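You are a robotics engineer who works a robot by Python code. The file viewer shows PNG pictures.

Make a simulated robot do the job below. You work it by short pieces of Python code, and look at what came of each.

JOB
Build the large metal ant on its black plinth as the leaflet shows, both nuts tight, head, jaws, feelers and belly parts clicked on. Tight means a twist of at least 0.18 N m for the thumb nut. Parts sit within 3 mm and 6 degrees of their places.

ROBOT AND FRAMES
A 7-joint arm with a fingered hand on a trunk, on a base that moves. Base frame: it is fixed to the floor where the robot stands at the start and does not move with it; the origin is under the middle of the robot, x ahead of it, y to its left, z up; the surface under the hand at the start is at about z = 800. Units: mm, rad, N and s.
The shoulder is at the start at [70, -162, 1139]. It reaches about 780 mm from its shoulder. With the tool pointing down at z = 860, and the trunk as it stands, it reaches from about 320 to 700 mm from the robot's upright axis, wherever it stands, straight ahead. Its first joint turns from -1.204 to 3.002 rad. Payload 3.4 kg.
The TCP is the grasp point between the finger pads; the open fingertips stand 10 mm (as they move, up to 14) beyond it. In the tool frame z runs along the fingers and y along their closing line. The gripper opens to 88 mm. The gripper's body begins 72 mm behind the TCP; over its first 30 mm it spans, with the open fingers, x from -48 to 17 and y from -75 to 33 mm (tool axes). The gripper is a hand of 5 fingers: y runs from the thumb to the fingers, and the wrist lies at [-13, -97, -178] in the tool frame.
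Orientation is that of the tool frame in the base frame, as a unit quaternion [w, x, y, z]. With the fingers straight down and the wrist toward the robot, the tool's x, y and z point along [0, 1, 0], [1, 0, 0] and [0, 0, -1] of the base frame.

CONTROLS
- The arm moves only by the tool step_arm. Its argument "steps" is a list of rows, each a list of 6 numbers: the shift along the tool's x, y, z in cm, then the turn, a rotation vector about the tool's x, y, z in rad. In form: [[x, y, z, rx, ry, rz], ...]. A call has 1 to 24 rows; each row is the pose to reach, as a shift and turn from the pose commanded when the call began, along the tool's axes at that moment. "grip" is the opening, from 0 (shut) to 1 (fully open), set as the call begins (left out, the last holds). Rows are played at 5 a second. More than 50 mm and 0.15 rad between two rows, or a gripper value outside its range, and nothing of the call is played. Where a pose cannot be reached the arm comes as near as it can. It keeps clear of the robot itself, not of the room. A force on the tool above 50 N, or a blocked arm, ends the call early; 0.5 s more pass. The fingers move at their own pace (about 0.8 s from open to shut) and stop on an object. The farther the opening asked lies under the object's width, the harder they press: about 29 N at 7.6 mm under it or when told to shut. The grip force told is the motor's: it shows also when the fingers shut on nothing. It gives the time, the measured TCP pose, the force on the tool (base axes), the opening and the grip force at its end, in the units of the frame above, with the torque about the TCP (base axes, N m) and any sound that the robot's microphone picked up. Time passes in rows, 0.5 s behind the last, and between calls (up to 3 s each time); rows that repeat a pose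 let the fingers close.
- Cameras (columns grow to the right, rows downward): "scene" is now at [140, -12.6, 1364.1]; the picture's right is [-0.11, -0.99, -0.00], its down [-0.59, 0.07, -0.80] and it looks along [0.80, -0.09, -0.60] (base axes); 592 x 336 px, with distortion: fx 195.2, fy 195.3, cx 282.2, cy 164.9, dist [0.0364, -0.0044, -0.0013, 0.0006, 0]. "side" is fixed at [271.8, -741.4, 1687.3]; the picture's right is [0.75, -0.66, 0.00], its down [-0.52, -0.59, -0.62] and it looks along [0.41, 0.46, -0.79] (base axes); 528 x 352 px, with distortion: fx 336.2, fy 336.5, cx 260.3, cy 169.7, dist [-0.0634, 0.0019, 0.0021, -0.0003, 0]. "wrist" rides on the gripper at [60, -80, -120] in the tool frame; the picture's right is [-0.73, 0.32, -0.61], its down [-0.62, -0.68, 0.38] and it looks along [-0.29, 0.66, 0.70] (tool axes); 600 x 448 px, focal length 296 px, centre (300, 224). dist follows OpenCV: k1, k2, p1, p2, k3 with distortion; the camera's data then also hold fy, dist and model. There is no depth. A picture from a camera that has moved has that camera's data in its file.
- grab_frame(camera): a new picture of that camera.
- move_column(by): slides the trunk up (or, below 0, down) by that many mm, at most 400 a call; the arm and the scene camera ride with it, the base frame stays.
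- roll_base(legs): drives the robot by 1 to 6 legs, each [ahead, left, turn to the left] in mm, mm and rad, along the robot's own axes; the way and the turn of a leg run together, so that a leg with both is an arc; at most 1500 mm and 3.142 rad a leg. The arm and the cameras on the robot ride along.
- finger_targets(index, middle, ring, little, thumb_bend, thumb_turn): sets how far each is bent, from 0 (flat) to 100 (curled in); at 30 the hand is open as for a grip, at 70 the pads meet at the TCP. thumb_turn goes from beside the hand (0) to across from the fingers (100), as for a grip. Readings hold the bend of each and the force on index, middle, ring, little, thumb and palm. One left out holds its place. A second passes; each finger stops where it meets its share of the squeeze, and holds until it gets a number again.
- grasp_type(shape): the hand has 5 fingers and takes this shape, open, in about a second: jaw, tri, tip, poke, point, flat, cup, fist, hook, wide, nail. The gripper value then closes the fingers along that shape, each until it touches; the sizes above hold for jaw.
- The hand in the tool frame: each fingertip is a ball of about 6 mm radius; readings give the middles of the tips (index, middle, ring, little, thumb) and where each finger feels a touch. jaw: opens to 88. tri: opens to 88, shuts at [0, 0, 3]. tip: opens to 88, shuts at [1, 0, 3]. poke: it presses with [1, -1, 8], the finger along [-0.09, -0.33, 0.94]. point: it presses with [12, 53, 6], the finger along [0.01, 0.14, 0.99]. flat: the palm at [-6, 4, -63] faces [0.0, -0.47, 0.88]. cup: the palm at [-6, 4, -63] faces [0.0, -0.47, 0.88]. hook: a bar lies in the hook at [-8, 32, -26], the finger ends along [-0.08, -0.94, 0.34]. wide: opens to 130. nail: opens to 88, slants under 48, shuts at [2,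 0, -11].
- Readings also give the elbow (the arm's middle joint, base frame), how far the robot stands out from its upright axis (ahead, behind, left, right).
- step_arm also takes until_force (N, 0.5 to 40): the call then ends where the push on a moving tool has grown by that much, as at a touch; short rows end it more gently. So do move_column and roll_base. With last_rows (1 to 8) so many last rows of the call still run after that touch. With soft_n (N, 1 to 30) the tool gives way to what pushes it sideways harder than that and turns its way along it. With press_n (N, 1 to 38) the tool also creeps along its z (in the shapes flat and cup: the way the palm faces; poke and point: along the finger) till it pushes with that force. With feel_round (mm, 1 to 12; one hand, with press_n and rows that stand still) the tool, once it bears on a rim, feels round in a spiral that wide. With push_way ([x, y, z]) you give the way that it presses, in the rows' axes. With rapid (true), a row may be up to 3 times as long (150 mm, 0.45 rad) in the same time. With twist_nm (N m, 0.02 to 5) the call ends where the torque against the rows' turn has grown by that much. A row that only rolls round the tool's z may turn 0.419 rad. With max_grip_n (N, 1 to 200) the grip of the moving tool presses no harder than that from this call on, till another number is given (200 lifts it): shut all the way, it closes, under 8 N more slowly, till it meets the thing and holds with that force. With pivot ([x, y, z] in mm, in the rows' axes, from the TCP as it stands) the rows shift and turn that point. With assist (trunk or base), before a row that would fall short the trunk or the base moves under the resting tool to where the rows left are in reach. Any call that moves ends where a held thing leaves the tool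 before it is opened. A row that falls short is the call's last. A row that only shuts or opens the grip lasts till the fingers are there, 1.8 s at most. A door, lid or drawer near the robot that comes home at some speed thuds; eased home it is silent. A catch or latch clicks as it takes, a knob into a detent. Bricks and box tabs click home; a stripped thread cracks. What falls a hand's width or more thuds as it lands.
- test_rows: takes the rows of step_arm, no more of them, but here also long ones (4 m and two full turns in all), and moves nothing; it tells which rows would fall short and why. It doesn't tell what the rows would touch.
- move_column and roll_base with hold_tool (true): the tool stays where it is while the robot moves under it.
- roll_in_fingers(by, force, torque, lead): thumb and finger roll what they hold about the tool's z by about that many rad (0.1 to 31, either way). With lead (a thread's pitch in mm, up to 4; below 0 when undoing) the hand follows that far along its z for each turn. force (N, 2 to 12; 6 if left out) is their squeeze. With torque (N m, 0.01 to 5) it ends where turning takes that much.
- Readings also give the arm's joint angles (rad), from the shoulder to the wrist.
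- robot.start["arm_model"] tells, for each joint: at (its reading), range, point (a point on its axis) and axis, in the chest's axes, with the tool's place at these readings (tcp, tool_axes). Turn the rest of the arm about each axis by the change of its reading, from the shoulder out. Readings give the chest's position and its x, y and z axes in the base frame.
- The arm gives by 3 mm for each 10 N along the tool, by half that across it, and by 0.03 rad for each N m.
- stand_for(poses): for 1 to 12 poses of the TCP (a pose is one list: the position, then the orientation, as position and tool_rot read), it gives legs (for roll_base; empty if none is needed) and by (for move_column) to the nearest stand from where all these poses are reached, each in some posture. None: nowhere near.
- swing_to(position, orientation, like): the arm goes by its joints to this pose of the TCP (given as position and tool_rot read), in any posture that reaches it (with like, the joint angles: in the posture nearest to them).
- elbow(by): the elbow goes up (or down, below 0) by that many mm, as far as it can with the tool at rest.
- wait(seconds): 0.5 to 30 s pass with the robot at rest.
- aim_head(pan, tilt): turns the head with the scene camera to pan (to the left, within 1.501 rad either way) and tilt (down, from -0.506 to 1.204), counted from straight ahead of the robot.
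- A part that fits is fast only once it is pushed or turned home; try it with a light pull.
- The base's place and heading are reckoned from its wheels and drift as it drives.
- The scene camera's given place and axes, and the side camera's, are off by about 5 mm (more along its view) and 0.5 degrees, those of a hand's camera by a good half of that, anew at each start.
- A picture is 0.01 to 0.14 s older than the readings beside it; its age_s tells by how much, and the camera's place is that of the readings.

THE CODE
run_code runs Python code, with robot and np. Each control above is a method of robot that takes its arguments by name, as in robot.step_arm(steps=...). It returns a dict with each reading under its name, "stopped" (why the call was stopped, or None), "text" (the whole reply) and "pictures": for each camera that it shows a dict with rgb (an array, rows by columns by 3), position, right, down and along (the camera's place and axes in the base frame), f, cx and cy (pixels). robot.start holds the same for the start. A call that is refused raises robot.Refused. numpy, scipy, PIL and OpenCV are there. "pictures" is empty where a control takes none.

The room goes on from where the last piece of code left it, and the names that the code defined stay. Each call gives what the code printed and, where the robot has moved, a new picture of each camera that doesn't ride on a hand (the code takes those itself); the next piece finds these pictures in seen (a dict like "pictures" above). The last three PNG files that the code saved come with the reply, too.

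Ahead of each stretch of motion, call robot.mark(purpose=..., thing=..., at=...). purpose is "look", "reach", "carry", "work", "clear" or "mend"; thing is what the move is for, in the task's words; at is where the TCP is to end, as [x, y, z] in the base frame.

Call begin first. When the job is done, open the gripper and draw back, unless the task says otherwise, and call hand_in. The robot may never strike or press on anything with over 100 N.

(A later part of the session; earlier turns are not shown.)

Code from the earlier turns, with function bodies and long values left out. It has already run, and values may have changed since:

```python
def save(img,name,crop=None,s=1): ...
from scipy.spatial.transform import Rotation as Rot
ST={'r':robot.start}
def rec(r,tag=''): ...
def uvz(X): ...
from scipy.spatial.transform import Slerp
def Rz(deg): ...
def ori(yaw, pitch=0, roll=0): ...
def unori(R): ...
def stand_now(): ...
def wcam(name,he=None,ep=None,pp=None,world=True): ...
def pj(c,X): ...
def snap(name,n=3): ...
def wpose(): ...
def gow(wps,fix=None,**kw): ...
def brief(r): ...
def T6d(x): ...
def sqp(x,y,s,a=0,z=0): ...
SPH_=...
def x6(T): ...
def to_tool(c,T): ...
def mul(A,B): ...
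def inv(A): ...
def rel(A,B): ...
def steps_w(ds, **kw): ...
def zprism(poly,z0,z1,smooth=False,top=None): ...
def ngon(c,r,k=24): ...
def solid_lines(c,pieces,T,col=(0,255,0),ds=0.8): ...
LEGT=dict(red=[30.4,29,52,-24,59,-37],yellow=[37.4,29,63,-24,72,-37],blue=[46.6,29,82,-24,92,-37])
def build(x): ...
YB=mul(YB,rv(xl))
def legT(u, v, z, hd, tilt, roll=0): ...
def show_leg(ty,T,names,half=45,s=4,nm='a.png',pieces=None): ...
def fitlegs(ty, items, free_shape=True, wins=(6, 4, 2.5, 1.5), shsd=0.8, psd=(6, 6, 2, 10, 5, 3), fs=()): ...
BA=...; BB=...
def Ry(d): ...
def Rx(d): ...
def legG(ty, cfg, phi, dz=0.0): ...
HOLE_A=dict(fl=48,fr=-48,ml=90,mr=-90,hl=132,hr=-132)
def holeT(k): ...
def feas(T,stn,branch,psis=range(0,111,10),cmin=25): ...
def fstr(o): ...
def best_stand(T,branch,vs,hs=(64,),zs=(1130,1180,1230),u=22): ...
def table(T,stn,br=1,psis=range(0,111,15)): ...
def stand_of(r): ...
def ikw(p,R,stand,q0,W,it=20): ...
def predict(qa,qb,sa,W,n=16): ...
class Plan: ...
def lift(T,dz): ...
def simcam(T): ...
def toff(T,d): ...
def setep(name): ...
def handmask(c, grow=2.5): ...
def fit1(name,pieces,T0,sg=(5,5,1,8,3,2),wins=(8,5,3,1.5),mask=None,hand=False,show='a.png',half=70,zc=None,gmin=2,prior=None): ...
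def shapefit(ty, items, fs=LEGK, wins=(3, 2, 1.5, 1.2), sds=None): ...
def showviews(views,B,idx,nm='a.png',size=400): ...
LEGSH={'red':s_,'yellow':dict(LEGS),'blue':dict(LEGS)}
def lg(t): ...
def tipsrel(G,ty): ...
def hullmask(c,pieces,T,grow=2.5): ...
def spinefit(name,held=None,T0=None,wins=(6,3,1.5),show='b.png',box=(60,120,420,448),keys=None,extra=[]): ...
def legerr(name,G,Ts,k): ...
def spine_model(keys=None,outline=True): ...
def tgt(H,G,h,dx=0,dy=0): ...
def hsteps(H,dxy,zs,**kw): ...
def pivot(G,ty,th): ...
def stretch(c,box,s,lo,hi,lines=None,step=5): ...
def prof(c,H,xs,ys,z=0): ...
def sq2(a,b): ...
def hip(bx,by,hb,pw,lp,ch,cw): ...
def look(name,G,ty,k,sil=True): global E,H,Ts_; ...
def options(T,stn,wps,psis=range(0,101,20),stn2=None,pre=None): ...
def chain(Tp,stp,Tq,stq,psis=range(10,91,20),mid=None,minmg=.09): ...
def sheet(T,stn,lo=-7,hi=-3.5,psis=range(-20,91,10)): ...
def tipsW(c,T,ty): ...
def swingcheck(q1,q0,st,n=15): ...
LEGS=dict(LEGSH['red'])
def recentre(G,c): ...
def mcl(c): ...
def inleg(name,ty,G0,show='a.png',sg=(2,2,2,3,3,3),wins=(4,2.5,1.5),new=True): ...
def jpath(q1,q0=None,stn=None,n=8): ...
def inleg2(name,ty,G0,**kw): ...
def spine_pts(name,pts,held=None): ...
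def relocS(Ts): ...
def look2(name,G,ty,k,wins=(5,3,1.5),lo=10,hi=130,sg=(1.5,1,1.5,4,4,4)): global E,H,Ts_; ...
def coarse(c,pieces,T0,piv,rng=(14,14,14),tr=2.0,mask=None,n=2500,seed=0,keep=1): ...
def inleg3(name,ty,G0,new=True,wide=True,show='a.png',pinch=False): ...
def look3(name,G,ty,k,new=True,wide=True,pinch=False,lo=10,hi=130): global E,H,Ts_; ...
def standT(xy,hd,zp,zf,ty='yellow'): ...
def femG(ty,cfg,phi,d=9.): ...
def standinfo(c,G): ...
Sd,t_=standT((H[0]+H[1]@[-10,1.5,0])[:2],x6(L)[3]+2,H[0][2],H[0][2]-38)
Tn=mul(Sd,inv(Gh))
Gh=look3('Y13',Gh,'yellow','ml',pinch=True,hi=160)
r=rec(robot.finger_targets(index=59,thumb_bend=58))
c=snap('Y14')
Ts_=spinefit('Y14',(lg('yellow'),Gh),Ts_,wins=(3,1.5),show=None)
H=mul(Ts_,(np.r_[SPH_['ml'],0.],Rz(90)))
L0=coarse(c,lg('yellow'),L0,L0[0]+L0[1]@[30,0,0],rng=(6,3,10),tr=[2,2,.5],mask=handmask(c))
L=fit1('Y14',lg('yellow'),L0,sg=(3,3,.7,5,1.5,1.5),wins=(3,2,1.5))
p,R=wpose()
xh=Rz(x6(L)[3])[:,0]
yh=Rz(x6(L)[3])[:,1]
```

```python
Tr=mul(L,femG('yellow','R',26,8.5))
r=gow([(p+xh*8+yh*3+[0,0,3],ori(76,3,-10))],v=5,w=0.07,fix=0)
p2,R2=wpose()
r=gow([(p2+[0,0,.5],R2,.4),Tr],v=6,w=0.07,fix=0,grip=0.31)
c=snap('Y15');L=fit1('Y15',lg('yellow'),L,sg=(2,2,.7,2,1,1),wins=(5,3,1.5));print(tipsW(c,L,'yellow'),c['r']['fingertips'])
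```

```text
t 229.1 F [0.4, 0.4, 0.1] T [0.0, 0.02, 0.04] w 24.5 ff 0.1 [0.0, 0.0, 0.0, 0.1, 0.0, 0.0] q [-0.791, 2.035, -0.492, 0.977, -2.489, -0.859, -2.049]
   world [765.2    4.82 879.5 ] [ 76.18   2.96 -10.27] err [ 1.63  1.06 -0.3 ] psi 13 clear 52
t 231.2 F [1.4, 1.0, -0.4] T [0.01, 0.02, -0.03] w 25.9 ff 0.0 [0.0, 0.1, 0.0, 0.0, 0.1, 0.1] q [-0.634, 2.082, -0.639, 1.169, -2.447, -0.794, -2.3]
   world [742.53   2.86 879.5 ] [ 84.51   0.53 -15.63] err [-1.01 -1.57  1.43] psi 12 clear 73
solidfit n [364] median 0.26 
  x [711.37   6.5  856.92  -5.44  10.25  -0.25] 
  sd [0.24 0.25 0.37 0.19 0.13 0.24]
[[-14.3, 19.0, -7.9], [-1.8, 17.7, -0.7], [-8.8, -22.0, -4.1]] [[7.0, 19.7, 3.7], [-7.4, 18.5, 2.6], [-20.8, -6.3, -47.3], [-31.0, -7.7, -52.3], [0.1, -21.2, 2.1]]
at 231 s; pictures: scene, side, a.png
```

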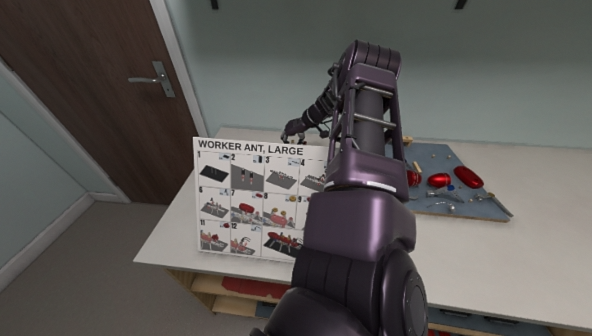

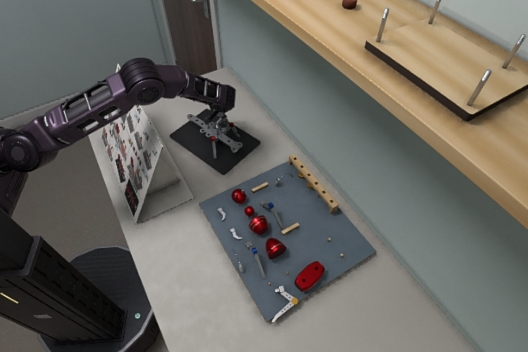

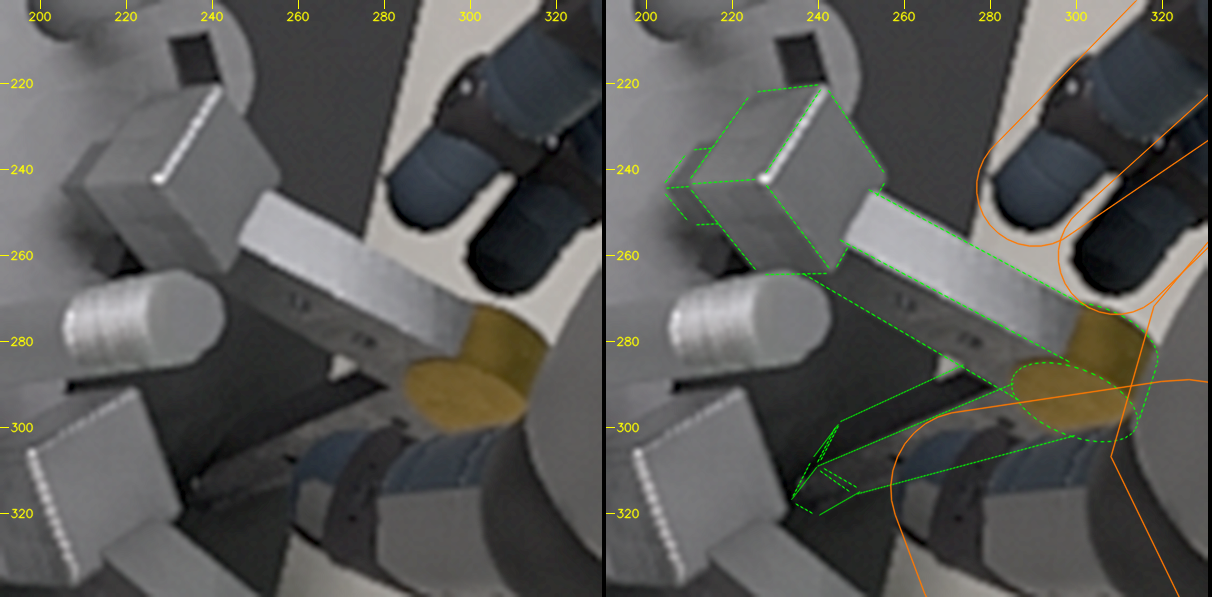

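```python
import inspect, glob
import re
fs=sorted(glob.glob('lib*.py'),key=lambda s:int(re.findall(r'\d+',s)[0]) if re.findall(r'\d+',s) else 0)
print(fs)
SRC={}
import ast
for f in fs:
    s=open(f).read()
    try: t=ast.parse(s)
    except Exception as e: print(f,e); continue
    for nd in t.body:
        if isinstance(nd,(ast.FunctionDef,ast.ClassDef)):
            SRC[nd.name]=(f,ast.get_source_segment(s,nd))
def src(*ns):
    for n in ns:
        print('#',SRC[n][0]) if n in SRC else None
        print(SRC[n][1] if n in SRC else n+' ??')
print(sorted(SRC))
src('gow','steps_w','hsteps','tgt','holeT','femG','legG','standT','look3','inleg3','recentre','legerr','grip','shape','roll','column','swingw')
```

```text
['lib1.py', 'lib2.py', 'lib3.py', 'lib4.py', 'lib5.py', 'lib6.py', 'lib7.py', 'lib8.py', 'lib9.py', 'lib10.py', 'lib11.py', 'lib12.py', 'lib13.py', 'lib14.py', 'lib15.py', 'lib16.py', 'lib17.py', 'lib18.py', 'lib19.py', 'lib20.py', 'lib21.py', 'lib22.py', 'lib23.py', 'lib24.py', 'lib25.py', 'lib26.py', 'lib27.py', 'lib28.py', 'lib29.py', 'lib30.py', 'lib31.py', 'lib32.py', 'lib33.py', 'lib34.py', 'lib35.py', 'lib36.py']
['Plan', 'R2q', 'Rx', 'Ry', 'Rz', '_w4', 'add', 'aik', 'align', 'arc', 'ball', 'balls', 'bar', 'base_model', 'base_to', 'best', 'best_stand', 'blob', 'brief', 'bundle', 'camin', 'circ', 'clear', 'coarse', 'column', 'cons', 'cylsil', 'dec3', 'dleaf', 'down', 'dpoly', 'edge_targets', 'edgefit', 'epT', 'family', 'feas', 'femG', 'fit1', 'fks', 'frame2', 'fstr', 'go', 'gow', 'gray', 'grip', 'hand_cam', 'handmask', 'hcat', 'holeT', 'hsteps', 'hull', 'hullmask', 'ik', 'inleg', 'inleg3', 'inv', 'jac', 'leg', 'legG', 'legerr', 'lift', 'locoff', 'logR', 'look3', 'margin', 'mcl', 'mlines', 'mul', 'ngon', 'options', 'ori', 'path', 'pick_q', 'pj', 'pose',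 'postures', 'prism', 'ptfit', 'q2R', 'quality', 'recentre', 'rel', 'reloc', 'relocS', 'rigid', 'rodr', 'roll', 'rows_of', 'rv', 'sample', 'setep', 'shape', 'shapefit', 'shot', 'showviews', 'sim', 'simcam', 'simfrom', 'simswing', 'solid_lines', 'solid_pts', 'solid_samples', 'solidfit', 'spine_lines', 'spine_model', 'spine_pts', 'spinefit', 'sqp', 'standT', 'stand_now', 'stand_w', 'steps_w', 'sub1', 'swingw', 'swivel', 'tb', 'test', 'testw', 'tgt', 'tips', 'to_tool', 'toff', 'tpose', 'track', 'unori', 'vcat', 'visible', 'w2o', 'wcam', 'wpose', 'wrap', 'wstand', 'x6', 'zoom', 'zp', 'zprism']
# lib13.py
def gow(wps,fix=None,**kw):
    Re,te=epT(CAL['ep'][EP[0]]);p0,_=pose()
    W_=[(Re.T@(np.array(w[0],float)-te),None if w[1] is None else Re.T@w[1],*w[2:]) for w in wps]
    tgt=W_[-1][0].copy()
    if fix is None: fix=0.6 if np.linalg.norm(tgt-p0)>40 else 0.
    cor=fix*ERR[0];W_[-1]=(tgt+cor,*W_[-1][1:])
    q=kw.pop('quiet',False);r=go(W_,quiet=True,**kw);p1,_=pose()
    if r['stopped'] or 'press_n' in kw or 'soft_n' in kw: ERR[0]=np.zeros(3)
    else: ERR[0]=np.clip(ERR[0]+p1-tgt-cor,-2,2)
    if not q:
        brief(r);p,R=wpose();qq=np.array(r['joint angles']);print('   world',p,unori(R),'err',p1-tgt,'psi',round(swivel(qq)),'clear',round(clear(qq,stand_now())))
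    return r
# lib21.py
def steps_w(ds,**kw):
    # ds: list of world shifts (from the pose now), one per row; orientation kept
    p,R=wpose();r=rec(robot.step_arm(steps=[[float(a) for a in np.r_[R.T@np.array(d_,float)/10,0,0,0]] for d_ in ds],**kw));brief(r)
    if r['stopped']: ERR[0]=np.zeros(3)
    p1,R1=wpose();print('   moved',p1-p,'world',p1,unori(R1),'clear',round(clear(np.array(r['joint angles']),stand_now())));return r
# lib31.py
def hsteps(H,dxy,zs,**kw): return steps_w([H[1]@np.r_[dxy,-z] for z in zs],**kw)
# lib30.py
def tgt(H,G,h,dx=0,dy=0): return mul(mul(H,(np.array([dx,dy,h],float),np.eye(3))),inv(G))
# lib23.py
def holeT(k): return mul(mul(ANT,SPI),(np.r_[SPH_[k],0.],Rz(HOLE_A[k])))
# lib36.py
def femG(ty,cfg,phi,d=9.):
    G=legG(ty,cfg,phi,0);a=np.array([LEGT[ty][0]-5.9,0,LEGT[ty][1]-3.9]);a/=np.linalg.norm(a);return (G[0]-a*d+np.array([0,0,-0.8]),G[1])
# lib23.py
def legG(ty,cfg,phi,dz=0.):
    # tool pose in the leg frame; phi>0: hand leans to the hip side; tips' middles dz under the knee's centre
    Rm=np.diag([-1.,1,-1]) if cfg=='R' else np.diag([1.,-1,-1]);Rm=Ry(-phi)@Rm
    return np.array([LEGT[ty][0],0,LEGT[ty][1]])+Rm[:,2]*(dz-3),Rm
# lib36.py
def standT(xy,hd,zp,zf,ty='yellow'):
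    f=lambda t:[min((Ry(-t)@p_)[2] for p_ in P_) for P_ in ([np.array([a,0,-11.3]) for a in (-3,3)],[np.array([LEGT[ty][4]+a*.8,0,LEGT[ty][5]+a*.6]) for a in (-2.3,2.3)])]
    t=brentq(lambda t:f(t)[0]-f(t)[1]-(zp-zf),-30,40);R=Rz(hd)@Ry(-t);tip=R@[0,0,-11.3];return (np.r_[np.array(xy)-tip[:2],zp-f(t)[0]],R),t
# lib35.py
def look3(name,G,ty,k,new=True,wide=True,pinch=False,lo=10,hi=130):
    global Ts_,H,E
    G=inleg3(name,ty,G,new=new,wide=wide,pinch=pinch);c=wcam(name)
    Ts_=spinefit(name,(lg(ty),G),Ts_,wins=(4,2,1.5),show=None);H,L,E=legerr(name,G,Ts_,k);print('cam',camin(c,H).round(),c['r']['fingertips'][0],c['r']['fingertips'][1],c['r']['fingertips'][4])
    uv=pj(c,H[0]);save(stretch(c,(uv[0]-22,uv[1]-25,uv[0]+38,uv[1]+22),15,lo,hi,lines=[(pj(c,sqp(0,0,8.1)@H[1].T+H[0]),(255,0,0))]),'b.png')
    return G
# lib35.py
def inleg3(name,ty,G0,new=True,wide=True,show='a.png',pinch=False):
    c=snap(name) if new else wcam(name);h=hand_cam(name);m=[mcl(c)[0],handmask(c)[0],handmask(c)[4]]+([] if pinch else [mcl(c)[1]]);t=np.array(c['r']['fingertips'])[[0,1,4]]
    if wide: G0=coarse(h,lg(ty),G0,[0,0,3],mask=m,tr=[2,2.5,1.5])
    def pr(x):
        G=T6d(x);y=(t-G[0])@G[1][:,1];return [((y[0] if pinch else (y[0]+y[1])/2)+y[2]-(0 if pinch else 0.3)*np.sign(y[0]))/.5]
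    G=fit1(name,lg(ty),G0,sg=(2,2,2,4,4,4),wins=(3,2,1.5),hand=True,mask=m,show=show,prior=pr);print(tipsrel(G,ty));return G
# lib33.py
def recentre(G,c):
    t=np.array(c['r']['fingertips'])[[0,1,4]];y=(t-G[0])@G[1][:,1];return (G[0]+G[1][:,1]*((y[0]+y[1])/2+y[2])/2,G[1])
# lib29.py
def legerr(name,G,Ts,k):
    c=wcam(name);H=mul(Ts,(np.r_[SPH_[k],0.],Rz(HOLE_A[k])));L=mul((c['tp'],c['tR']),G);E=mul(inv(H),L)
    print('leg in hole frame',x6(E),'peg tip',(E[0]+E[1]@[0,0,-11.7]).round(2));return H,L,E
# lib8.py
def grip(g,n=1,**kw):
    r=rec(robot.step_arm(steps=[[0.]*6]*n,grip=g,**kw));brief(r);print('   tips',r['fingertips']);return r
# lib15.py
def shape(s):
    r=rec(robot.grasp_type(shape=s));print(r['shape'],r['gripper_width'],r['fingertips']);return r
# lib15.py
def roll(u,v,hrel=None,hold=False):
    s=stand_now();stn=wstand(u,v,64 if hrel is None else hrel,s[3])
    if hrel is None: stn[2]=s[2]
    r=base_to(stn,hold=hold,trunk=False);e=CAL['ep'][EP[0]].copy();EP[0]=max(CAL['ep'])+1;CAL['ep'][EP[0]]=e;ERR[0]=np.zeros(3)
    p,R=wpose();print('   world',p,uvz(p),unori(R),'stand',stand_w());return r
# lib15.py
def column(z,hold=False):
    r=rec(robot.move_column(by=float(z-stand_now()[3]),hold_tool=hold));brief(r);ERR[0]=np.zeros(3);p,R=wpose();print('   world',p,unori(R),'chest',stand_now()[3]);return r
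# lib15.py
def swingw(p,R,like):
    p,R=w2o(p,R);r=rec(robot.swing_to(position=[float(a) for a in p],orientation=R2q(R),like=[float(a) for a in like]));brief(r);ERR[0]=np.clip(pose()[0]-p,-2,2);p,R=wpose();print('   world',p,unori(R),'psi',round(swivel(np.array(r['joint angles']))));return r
at 231 s; pictures: none, as the robot has not moved
```

```python
src('go','rows_of','Plan','fit1','solidfit','coarse','spinefit','relocS','shapefit','options','best_stand','feas')
```

```text
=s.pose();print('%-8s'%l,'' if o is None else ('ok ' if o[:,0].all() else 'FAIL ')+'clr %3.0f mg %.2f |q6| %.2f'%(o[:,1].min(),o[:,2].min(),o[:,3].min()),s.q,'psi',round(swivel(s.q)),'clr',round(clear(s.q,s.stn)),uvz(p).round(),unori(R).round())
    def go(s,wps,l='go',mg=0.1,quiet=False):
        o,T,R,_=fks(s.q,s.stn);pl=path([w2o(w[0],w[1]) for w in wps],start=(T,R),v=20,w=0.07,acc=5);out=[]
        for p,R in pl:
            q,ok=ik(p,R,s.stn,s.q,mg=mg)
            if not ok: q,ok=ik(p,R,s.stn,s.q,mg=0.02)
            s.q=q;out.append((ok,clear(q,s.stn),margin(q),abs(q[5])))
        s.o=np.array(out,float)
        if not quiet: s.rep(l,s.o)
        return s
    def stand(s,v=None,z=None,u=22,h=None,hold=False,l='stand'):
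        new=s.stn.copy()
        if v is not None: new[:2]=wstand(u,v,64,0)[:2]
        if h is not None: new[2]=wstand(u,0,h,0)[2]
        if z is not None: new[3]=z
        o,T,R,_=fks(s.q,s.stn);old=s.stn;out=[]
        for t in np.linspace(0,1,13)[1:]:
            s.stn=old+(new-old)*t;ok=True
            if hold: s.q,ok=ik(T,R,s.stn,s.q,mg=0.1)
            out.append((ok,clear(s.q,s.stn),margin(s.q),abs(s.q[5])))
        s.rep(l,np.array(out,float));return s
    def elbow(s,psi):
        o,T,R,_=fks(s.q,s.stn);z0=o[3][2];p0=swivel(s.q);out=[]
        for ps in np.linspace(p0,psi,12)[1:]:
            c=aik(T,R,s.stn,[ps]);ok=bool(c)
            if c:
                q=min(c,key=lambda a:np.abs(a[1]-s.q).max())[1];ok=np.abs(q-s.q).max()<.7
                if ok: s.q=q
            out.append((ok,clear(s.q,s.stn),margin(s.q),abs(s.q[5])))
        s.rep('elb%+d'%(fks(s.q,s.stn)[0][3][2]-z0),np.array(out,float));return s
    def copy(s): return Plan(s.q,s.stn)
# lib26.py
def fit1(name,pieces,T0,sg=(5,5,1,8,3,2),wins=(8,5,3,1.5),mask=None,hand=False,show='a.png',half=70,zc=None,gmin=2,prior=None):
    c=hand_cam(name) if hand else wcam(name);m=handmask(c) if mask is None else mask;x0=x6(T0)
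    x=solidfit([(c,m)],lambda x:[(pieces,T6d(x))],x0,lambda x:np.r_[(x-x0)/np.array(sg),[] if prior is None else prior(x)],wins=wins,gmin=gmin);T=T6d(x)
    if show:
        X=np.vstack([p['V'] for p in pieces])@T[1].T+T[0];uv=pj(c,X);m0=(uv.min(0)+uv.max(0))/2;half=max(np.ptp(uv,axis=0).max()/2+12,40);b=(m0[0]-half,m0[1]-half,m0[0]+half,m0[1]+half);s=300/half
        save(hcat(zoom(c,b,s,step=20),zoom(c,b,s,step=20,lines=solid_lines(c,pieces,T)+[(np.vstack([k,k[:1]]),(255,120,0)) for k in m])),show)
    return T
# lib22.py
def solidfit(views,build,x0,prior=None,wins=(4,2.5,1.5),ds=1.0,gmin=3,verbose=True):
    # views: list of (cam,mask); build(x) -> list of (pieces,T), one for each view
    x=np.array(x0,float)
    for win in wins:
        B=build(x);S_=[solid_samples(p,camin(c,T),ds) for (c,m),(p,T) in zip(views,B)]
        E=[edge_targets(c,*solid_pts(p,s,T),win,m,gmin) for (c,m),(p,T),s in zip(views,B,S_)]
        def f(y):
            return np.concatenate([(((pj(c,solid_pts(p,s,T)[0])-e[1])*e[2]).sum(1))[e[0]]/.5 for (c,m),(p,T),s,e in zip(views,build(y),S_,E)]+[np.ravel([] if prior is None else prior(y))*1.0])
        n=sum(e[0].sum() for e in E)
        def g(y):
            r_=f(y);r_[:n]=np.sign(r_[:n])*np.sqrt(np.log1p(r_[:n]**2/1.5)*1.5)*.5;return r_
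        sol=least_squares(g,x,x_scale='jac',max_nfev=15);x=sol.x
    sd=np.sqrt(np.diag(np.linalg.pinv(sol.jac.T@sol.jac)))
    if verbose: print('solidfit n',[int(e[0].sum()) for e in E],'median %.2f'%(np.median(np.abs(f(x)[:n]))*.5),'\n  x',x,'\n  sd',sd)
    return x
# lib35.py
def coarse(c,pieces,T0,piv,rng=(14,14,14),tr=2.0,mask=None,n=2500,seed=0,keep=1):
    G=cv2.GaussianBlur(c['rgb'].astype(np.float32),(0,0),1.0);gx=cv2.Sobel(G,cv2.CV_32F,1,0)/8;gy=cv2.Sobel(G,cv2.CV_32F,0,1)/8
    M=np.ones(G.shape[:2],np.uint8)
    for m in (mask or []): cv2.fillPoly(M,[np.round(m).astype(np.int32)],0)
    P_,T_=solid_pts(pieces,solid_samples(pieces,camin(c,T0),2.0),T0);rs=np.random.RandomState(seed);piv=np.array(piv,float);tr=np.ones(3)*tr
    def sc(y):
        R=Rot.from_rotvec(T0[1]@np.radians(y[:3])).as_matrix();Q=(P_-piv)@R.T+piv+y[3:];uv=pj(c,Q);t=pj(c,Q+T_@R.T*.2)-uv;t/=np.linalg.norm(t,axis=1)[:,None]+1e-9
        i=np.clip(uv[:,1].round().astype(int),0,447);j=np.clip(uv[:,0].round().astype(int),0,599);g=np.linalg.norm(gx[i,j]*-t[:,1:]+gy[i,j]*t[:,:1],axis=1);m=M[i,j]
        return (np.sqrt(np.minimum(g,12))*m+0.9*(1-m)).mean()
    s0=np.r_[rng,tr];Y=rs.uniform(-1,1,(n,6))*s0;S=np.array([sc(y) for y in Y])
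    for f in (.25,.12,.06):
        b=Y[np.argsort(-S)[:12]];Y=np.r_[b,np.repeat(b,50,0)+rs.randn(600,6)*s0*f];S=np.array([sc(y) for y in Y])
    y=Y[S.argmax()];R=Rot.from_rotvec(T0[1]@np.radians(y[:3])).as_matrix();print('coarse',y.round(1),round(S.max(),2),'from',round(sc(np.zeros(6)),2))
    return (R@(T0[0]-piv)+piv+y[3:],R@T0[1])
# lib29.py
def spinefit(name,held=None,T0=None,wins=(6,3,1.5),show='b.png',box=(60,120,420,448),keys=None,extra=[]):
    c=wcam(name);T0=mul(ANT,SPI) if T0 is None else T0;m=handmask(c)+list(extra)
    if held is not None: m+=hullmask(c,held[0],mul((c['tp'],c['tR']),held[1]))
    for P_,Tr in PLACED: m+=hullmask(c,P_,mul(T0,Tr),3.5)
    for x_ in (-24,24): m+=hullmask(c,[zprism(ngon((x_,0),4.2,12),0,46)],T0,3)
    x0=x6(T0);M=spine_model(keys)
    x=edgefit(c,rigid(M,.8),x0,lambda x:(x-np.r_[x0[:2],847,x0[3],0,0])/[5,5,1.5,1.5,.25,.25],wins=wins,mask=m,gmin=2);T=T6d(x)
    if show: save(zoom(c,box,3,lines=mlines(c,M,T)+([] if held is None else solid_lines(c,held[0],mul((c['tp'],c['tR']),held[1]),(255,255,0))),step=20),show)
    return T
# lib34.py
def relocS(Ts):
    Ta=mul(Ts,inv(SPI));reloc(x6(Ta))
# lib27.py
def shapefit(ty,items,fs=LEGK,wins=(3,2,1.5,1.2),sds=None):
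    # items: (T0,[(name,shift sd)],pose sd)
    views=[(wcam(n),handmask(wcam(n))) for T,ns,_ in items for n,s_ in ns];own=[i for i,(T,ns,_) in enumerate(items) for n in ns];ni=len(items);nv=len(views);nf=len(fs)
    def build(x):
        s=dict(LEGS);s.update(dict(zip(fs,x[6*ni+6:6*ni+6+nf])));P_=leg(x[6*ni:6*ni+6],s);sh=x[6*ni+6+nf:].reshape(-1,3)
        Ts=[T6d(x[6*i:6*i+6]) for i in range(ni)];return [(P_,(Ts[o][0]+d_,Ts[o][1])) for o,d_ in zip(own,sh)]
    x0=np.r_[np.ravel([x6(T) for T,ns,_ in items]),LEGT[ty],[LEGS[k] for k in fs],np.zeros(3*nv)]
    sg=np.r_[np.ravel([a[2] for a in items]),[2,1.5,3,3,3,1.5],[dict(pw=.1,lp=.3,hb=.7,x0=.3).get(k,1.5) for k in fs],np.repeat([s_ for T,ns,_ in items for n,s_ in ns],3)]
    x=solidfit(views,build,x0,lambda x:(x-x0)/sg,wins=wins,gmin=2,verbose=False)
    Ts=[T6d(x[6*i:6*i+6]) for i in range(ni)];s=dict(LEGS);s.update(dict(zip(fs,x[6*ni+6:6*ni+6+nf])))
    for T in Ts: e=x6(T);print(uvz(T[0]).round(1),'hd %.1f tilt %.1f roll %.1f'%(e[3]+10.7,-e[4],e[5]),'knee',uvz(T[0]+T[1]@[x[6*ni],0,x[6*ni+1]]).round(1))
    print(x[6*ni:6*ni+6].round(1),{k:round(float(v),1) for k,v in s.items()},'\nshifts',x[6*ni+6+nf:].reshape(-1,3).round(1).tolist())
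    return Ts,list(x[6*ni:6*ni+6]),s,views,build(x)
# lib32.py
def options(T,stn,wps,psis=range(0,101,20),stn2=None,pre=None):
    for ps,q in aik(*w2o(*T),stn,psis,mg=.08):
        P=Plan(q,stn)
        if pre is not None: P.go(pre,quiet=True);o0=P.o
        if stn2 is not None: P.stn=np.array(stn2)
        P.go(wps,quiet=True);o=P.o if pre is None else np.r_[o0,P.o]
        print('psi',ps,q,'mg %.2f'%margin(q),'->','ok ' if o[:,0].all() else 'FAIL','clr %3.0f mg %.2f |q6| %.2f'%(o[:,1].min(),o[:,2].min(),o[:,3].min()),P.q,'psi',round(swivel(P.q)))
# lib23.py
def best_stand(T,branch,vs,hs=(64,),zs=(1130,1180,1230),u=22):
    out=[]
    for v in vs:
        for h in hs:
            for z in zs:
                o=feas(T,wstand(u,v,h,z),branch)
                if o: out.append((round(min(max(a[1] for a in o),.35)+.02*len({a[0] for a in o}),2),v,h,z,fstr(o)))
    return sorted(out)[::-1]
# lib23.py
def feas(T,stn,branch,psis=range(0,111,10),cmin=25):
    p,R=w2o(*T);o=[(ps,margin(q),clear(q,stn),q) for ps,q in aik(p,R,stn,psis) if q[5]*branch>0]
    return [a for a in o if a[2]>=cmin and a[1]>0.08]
at 231 s; pictures: none, as the robot has not moved
```

```python
src('prism','zprism','ngon','bar','solid_lines','solid_samples','edge_targets','simcam','hand_cam','zoom','clear','wstand','aik','simswing','ptfit','edgefit','bundle','camin')
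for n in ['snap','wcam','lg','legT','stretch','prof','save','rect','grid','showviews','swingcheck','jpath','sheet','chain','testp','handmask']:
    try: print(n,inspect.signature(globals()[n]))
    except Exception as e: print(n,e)
print(LEGT);print(LEGSH if 'LEGSH' in globals() else None);print(LEGS);print(SPH_);print(HOLE_A)
print(x6(L),x6(H),x6(YB),x6(BA),x6(BB))
```

```text
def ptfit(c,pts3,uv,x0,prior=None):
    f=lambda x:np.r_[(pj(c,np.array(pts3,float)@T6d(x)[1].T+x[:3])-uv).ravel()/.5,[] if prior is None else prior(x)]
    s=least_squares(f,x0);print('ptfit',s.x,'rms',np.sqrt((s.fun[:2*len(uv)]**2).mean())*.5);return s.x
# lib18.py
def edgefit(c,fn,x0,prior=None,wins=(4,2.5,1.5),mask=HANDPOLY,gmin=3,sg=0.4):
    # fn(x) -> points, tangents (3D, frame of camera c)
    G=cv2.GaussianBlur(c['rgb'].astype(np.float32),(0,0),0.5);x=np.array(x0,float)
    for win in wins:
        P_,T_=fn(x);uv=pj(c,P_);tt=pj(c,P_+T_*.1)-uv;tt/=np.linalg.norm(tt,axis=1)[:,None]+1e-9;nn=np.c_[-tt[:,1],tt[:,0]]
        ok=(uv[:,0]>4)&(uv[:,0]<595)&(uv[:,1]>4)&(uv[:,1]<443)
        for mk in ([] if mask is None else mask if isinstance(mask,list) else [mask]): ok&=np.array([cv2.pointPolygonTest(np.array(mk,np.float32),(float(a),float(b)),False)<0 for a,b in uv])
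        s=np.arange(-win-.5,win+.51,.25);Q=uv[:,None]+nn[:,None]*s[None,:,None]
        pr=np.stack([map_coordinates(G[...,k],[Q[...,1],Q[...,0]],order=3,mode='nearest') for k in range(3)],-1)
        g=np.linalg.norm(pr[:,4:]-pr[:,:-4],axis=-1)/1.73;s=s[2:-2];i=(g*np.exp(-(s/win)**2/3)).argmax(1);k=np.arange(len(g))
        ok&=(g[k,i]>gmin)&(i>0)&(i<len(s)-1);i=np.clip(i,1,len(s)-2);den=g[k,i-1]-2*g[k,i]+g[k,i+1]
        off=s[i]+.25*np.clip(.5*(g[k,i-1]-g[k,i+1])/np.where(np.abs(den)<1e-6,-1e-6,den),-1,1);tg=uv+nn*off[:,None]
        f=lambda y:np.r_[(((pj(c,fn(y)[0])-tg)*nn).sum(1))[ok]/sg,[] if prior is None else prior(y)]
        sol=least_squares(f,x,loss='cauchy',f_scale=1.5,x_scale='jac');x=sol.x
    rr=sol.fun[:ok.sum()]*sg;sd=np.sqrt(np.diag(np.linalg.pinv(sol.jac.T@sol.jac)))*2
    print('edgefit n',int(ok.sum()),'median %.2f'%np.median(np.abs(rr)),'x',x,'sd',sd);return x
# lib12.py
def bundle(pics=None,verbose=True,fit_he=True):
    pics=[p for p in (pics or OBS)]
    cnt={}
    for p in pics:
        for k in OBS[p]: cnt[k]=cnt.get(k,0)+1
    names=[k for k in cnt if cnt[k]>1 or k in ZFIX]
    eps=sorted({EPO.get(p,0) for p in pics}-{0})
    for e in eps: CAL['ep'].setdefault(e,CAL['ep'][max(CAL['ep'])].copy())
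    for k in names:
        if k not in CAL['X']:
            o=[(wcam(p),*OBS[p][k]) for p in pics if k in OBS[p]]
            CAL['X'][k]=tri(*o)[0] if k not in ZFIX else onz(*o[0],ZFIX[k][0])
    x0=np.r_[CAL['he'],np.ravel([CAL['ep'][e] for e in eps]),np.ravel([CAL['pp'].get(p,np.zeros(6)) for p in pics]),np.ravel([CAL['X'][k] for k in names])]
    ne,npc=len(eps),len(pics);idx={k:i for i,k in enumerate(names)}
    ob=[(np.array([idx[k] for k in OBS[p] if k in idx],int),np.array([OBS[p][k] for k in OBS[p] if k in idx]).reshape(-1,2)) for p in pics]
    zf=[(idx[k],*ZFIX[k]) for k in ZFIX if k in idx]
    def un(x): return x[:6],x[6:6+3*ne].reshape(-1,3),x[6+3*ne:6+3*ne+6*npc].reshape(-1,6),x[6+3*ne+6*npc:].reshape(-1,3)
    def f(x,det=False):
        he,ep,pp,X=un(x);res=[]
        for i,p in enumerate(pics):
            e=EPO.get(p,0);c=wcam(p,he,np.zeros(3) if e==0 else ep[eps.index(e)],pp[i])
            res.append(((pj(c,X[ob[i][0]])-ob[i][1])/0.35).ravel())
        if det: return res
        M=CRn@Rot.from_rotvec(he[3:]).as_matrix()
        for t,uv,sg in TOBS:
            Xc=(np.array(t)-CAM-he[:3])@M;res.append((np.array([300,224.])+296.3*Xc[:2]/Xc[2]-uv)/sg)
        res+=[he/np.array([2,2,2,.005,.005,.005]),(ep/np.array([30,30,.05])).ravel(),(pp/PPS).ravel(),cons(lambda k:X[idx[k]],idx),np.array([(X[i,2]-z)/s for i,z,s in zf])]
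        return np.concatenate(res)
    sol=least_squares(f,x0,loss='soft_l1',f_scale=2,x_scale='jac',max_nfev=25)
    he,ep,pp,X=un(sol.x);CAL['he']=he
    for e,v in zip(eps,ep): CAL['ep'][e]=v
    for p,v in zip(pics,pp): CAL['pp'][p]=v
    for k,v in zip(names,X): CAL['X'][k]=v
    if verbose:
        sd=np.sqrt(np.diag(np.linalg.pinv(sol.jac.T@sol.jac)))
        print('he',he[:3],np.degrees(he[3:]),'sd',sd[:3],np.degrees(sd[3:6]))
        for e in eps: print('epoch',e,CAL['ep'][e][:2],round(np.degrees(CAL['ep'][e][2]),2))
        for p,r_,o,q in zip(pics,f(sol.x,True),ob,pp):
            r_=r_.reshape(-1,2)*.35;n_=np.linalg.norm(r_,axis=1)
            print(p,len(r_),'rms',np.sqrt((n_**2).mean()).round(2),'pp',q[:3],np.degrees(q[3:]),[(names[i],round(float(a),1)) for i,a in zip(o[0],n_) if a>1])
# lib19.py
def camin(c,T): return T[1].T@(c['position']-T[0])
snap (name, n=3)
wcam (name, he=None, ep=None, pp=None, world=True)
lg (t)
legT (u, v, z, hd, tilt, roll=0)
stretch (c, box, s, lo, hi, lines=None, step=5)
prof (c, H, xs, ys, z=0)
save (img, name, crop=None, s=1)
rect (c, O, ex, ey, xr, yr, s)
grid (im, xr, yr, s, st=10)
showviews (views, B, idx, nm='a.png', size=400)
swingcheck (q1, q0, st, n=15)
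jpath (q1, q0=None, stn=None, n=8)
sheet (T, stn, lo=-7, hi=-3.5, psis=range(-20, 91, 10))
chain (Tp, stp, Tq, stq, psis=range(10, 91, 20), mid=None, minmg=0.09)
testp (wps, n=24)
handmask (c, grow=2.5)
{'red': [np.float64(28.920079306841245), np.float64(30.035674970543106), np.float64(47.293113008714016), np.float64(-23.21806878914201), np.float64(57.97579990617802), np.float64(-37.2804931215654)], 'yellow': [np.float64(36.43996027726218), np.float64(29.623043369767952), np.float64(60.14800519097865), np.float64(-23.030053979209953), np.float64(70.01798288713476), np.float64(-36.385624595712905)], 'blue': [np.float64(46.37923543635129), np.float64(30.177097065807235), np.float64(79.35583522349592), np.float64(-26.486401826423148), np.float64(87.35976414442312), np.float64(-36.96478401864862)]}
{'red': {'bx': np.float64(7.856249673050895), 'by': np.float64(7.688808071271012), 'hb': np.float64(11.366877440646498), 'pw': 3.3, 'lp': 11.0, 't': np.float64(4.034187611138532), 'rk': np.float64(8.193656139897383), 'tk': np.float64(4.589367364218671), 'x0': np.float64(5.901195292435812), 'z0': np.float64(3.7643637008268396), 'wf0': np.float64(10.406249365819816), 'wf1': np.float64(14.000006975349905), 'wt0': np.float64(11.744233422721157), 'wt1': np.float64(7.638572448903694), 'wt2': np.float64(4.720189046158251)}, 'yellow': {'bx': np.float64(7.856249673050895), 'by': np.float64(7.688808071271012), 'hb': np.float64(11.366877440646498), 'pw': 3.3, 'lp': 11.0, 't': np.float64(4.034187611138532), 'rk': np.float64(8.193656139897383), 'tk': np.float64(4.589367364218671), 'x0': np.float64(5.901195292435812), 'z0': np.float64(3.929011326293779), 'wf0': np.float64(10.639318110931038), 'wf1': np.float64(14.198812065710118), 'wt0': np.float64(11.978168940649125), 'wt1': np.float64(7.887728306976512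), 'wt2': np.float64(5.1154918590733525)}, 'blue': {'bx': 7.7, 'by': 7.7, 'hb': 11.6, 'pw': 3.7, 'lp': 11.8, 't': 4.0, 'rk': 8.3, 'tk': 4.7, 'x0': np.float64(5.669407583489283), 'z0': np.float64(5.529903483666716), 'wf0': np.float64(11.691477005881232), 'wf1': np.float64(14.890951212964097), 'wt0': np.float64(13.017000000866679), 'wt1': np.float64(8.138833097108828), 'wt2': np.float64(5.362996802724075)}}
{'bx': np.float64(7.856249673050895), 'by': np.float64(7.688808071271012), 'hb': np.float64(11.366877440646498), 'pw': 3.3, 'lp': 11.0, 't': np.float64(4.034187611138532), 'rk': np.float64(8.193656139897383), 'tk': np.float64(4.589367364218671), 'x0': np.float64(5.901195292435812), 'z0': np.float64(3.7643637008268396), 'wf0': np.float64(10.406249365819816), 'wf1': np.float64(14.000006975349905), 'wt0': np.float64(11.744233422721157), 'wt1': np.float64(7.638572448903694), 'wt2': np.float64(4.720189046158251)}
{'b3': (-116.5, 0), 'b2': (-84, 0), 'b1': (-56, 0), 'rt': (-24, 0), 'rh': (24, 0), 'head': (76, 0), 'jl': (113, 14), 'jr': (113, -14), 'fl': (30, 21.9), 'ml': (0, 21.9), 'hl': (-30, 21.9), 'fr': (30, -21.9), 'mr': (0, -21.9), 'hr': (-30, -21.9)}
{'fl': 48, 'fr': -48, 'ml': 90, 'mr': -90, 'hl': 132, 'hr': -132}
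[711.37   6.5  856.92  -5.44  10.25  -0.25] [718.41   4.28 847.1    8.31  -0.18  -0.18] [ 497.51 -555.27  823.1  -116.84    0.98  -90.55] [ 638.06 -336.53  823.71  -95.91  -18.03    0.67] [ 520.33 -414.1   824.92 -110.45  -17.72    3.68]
at 231 s; pictures: none, as the robot has not moved
```

```python
src('go','rows_of','path','leg','zprism','ngon','bar','solid_lines','simcam','zoom','clear','wstand','ori')
```

```text
# lib1.py
# lib1.py
# lib1.py
# lib22.py
# lib22.py
# lib22.py
# lib22.py
# lib22.py
# lib25.py
# lib5.py
# lib2.py
# lib15.py
# lib1.py
(poly, y0, y1, smooth=False)
at 231 s; pictures: none, as the robot has not moved
```

```python
robot.mark(purpose='reach',thing='yellow-knee leg',at=[743,4,878])
d=L[1]@np.array([0.5,1.5,-1.5])
r=steps_w([d,d,d,d,d,d],grip=0,max_grip_n=13)
print(r['fingertips']);print(r['text'][-900:])
c=snap('Y16');G=recentre(to_tool(c,L),c)
G=look3('Y16',G,'yellow','ml',new=False)
```

```text
t 232.9 F [-0.1, 0.5, -0.4] T [0.01, -0.01, 0.0] w 3.7 ff 13.3 [6.1, 7.2, 0.0, 0.0, 13.5, 0.0] q [-0.648, 2.079, -0.627, 1.164, -2.449, -0.791, -2.299]
   > mean force: [0.14, 0.06, 0.1]
   > touch: [[6.9, 3.9, 3.0], [-7.5, 5.4, 3.0], -, -, [0.4, -4.3, 1.5]]
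   moved [ 0.48  1.21 -2.2 ] world [743.01   4.06 877.3 ] [ 84.51   0.53 -15.52] clear 72
[[8.0, 7.2, 2.9], [-6.9, 8.5, 2.7], [-20.3, -5.8, -51.4], [-29.6, -6.9, -55.9], [-0.2, -8.6, 2.1]]
-12.1, 877.3]
tool_rot: [0.135, 0.056, 0.989, -0.003]
force: [-0.1, 0.5, -0.4]
mean force: [0.14, 0.06, 0.1]
ft_torque: [0.01, -0.01, 0.0]
gripper_width: 3.7
finger_force: 13.3
shape: tri
bend: [69.0, 67.0, 98.0, 99.0, 68.0, 100.0]
finger forces: [6.1, 7.2, 0.0, 0.0, 13.5, 0.0]
fingertips: [[8.0, 7.2, 2.9], [-6.9, 8.5, 2.7], [-20.3, -5.8, -51.4], [-29.6, -6.9, -55.9], [-0.2, -8.6, 2.1]]
touch: [[6.9, 3.9, 3.0], [-7.5, 5.4, 3.0], -, -, [0.4, -4.3, 1.5]]
joint angles: [-0.648, 2.079, -0.627, 1.164, -2.449, -0.791, -2.299]
elbow: [487.7, -84.2, 1210.1]
joints allow a turn about the tool's z of: [0.698, -0.524]
trunk travel left (down, up): [-601.0, 339.0]
robot x, y, heading: [35.5, 48.3, 0.915]
stands out: [428.0, 261.0, 261.0, 667.0]
chest position: [37.4, 45.1, 1114.0]
chest axes: [[0.6095, 0.7928, -0.0002], [-0.7928, 0.6095, 0.0029], [0.0024, -0.0016, 1.0]]
head pan, tilt: [-1.0, 0.749]
coarse [-8.2  2.4  3.4 -0.9  1.5  1.5] 2.1 from 1.72
solidfit n [268] median 0.27 
  x [ 35.33  -5.29   8.48 175.27 -27.92 174.84] 
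  sd [0.11 0.27 0.42 0.25 0.16 0.28]
[[-14.1, 8.5, -10.6], [-1.0, 7.9, -3.5], [-8.4, -8.2, -8.2]]
edgefit n 590 median 0.12 x [697.22   0.16 846.34 -81.72  -0.1    0.44] sd [0.04 0.07 0.1  0.04 0.09 0.16]
leg in hole frame [-8.   -0.17 13.18 -9.38 12.86 -5.9 ] peg tip [-10.76  -0.93   1.83]
cam [-81. -62. 131.] [8.0, 7.2, 2.9] [-6.9, 8.5, 2.7] [-0.2, -8.6, 2.1]
at 233 s; pictures: scene, side, a.png, b.png
```

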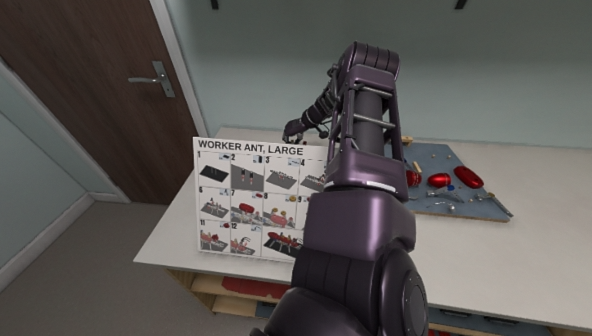

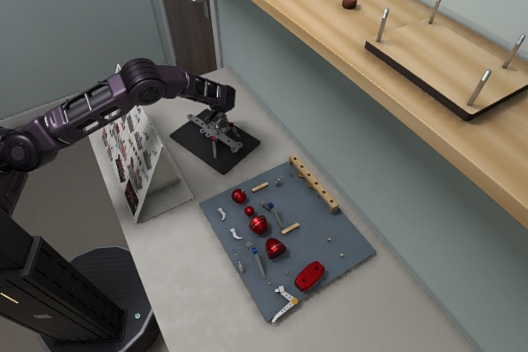

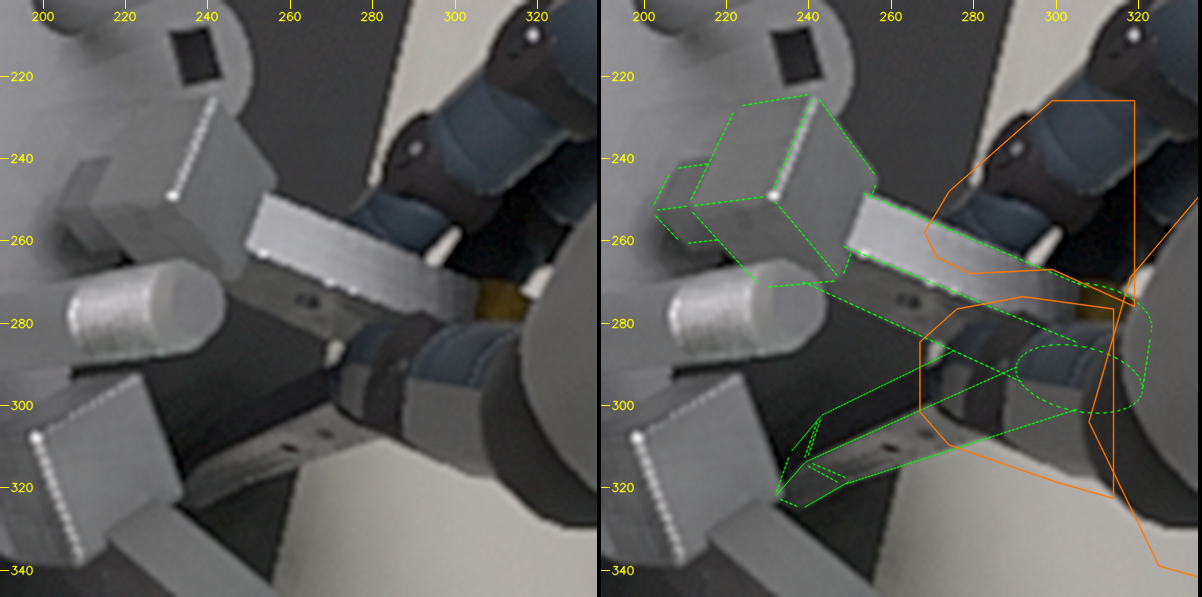

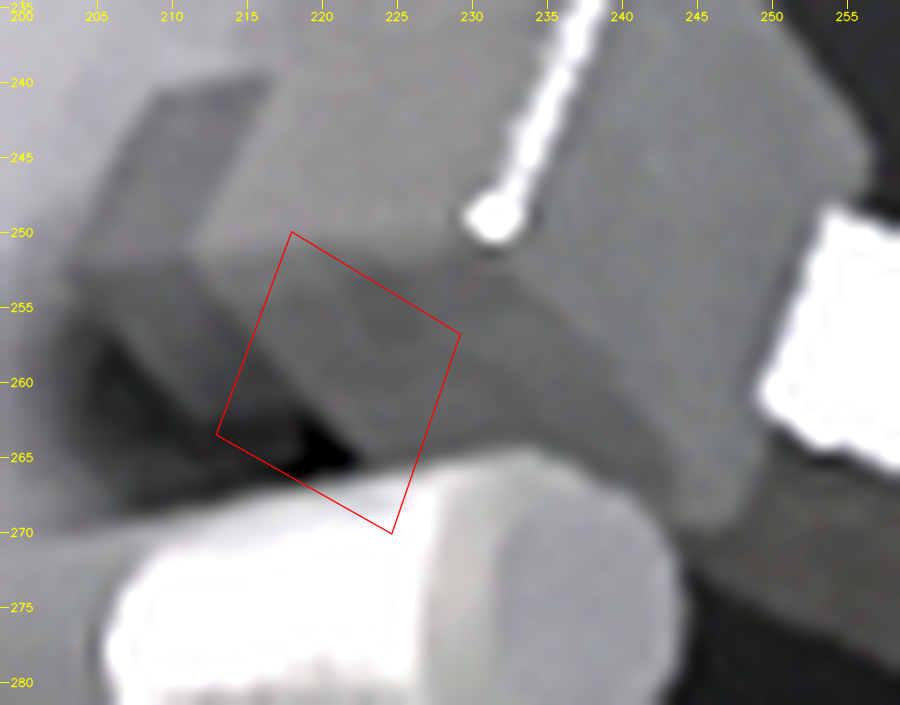

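```python
T=tgt(H,G,15.0,0.6,-0.35);print(T[0],unori(T[1]))
p,R=wpose()
P=Plan(np.array(ST['r']['joint angles']),stand_now()).go([(p+[0,0,4],R),(T[0]+[0,0,2],T[1]),T])
if P.o[:,0].all() and P.o[:,1].min()>20:
    robot.mark(purpose='carry',thing='yellow-knee leg',at=[float(a) for a in T[0]])
    Rm=Slerp([0,1],Rot.from_matrix([R,T[1]]))(0.15).as_matrix()
    r=gow([(p+[0,0,4],Rm),(T[0]+[0,0,2.5],T[1]),T],v=8,w=0.06)
    G=look3('Y17',G,'yellow','ml')
```

```text
[746.43   7.21 886.03] [ 94.13   7.3  -27.91]
go       ok clr  56 mg 0.37 |q6| 0.78 [-0.42  1.94 -0.67  1.19 -2.45 -0.79 -2.63] psi 25 clr 56 [732. 146. 886.] [ 94.   7. -28.]
t 234.9 F [0.1, 0.0, -0.3] T [-0.01, 0.01, -0.01] w 4.0 ff 13.4 [5.9, 6.7, 0.0, 0.0, 13.1, 0.0] q [-0.38, 1.95, -0.705, 1.225, -2.443, -0.77, -2.648]
   > touch: [[7.1, 3.4, 2.0], [-7.0, 6.4, 3.3], -, -, [-0.2, -4.1, 1.7]]
   world [745.96   7.21 886.1 ] [ 94.18   7.35 -28.06] err [-0.48  0.01  0.07] psi 25 clear 58
coarse [ 3.1  0.9 -1.1  0.3 -1.5 -1.5] 2.45 from 2.37
solidfit n [299] median 0.32 
  x [ 35.39  -4.35   8.24 176.39 -28.14 175.98] 
  sd [0.11 0.31 0.44 0.32 0.14 0.32]
[[-12.9, 7.4, -10.9], [-1.1, 8.4, -3.8], [-8.3, -8.0, -8.1]]
edgefit n 595 median 0.14 x [697.58   0.13 846.64 -81.72  -0.08   0.17] sd [0.04 0.06 0.08 0.05 0.07 0.11]
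leg in hole frame [-0.33  0.72 15.12 -0.93 -0.11  1.7 ] peg tip [-0.3   1.07  3.43]
cam [-88. -83. 107.] [6.7, 6.2, 3.3] [-6.9, 8.5, 2.7] [-0.2, -8.6, 2.1]
at 235 s; pictures: scene, side, a.png, b.png
```

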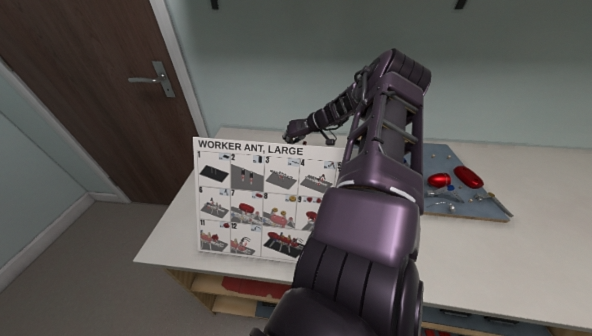

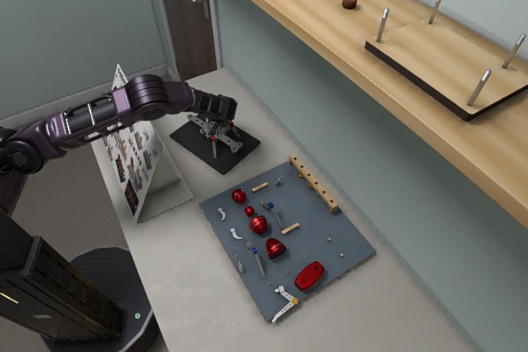

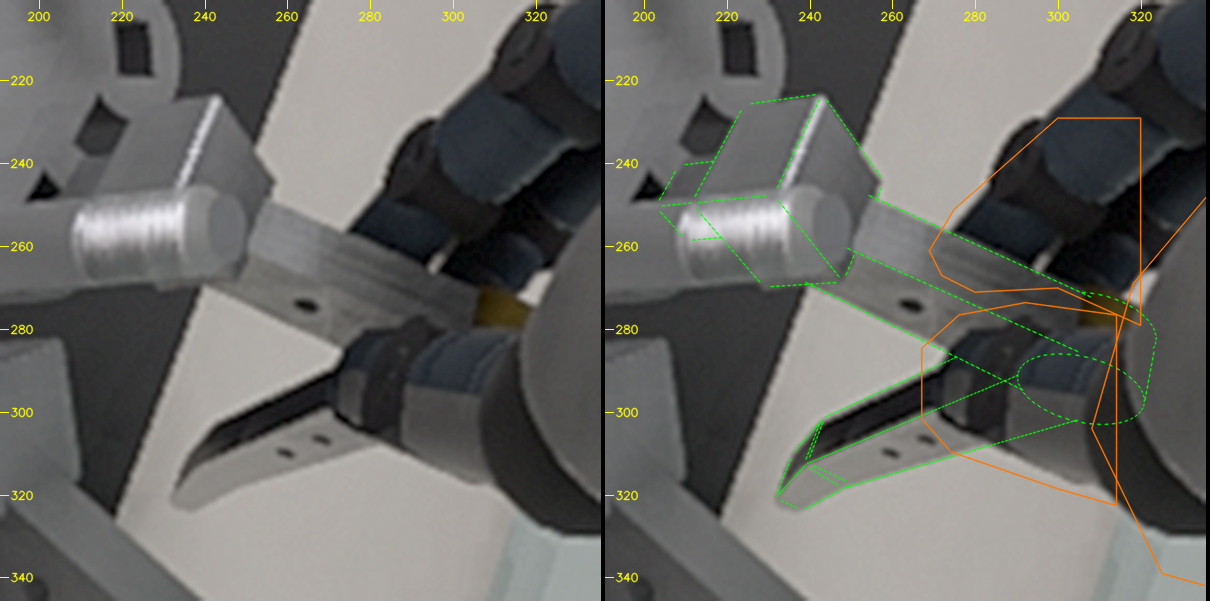

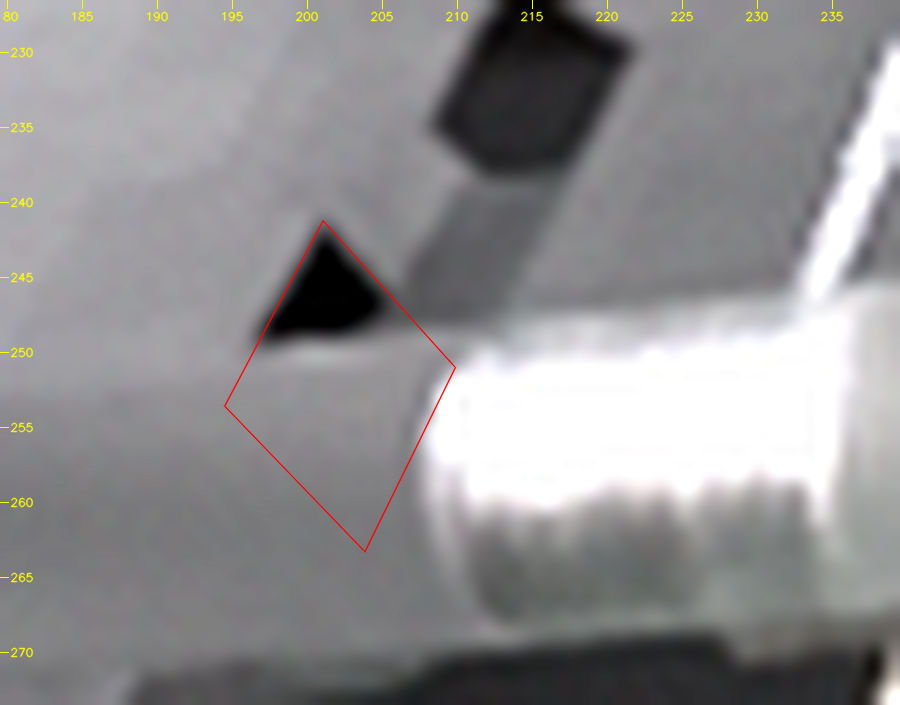

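```python
def rodmask(c,Ts): return sum([hullmask(c,[zprism(ngon((x_,0),4.2,12),0,46)],Ts,3) for x_ in (-24,24)],[])
def inleg4(name,ty,G0,extra=[],show='a.png',sg=(2,2,2,4,4,4)):
    c=wcam(name);m=[mcl(c)[0],handmask(c)[0],handmask(c)[4],mcl(c)[1]]+list(extra);t=np.array(c['r']['fingertips'])[[0,1,4]]
    def pr(x):
        G=T6d(x);y=(t-G[0])@G[1][:,1];return [(((y[0]+y[1])/2)+y[2]-0.3*np.sign(y[0]))/.5,(y[0]-y[1])/1.0]
    G=fit1(name,lg(ty),G0,sg=sg,wins=(3,2,1.5),hand=True,mask=m,show=show,prior=pr);print(tipsrel(G,ty));return G
c=wcam('Y17');G2=inleg4('Y17','yellow',G,rodmask(c,Ts_));H,L,E=legerr('Y17',G2,Ts_,'ml')
uv=pj(c,H[0]);save(stretch(c,(uv[0]-15,uv[1]-35,uv[0]+55,uv[1]+22),14,10,150,lines=[(pj(c,sqp(0,0,8.1)@H[1].T+H[0]),(255,0,0))]+solid_lines(c,lg('yellow'),L)),'b.png')
```

```text
solidfit n [251] median 0.22 
  x [ 35.41  -4.61   8.07 175.97 -28.14 175.9 ] 
  sd [0.12 0.35 0.46 0.39 0.15 0.33]
[[-12.8, 7.5, -11.0], [-0.9, 8.3, -3.9], [-8.2, -8.0, -8.3]]
leg in hole frame [-0.45  0.45 15.23 -0.57 -0.14  1.42] peg tip [-0.42  0.74  3.53]
at 235 s; pictures: a.png, b.png
```

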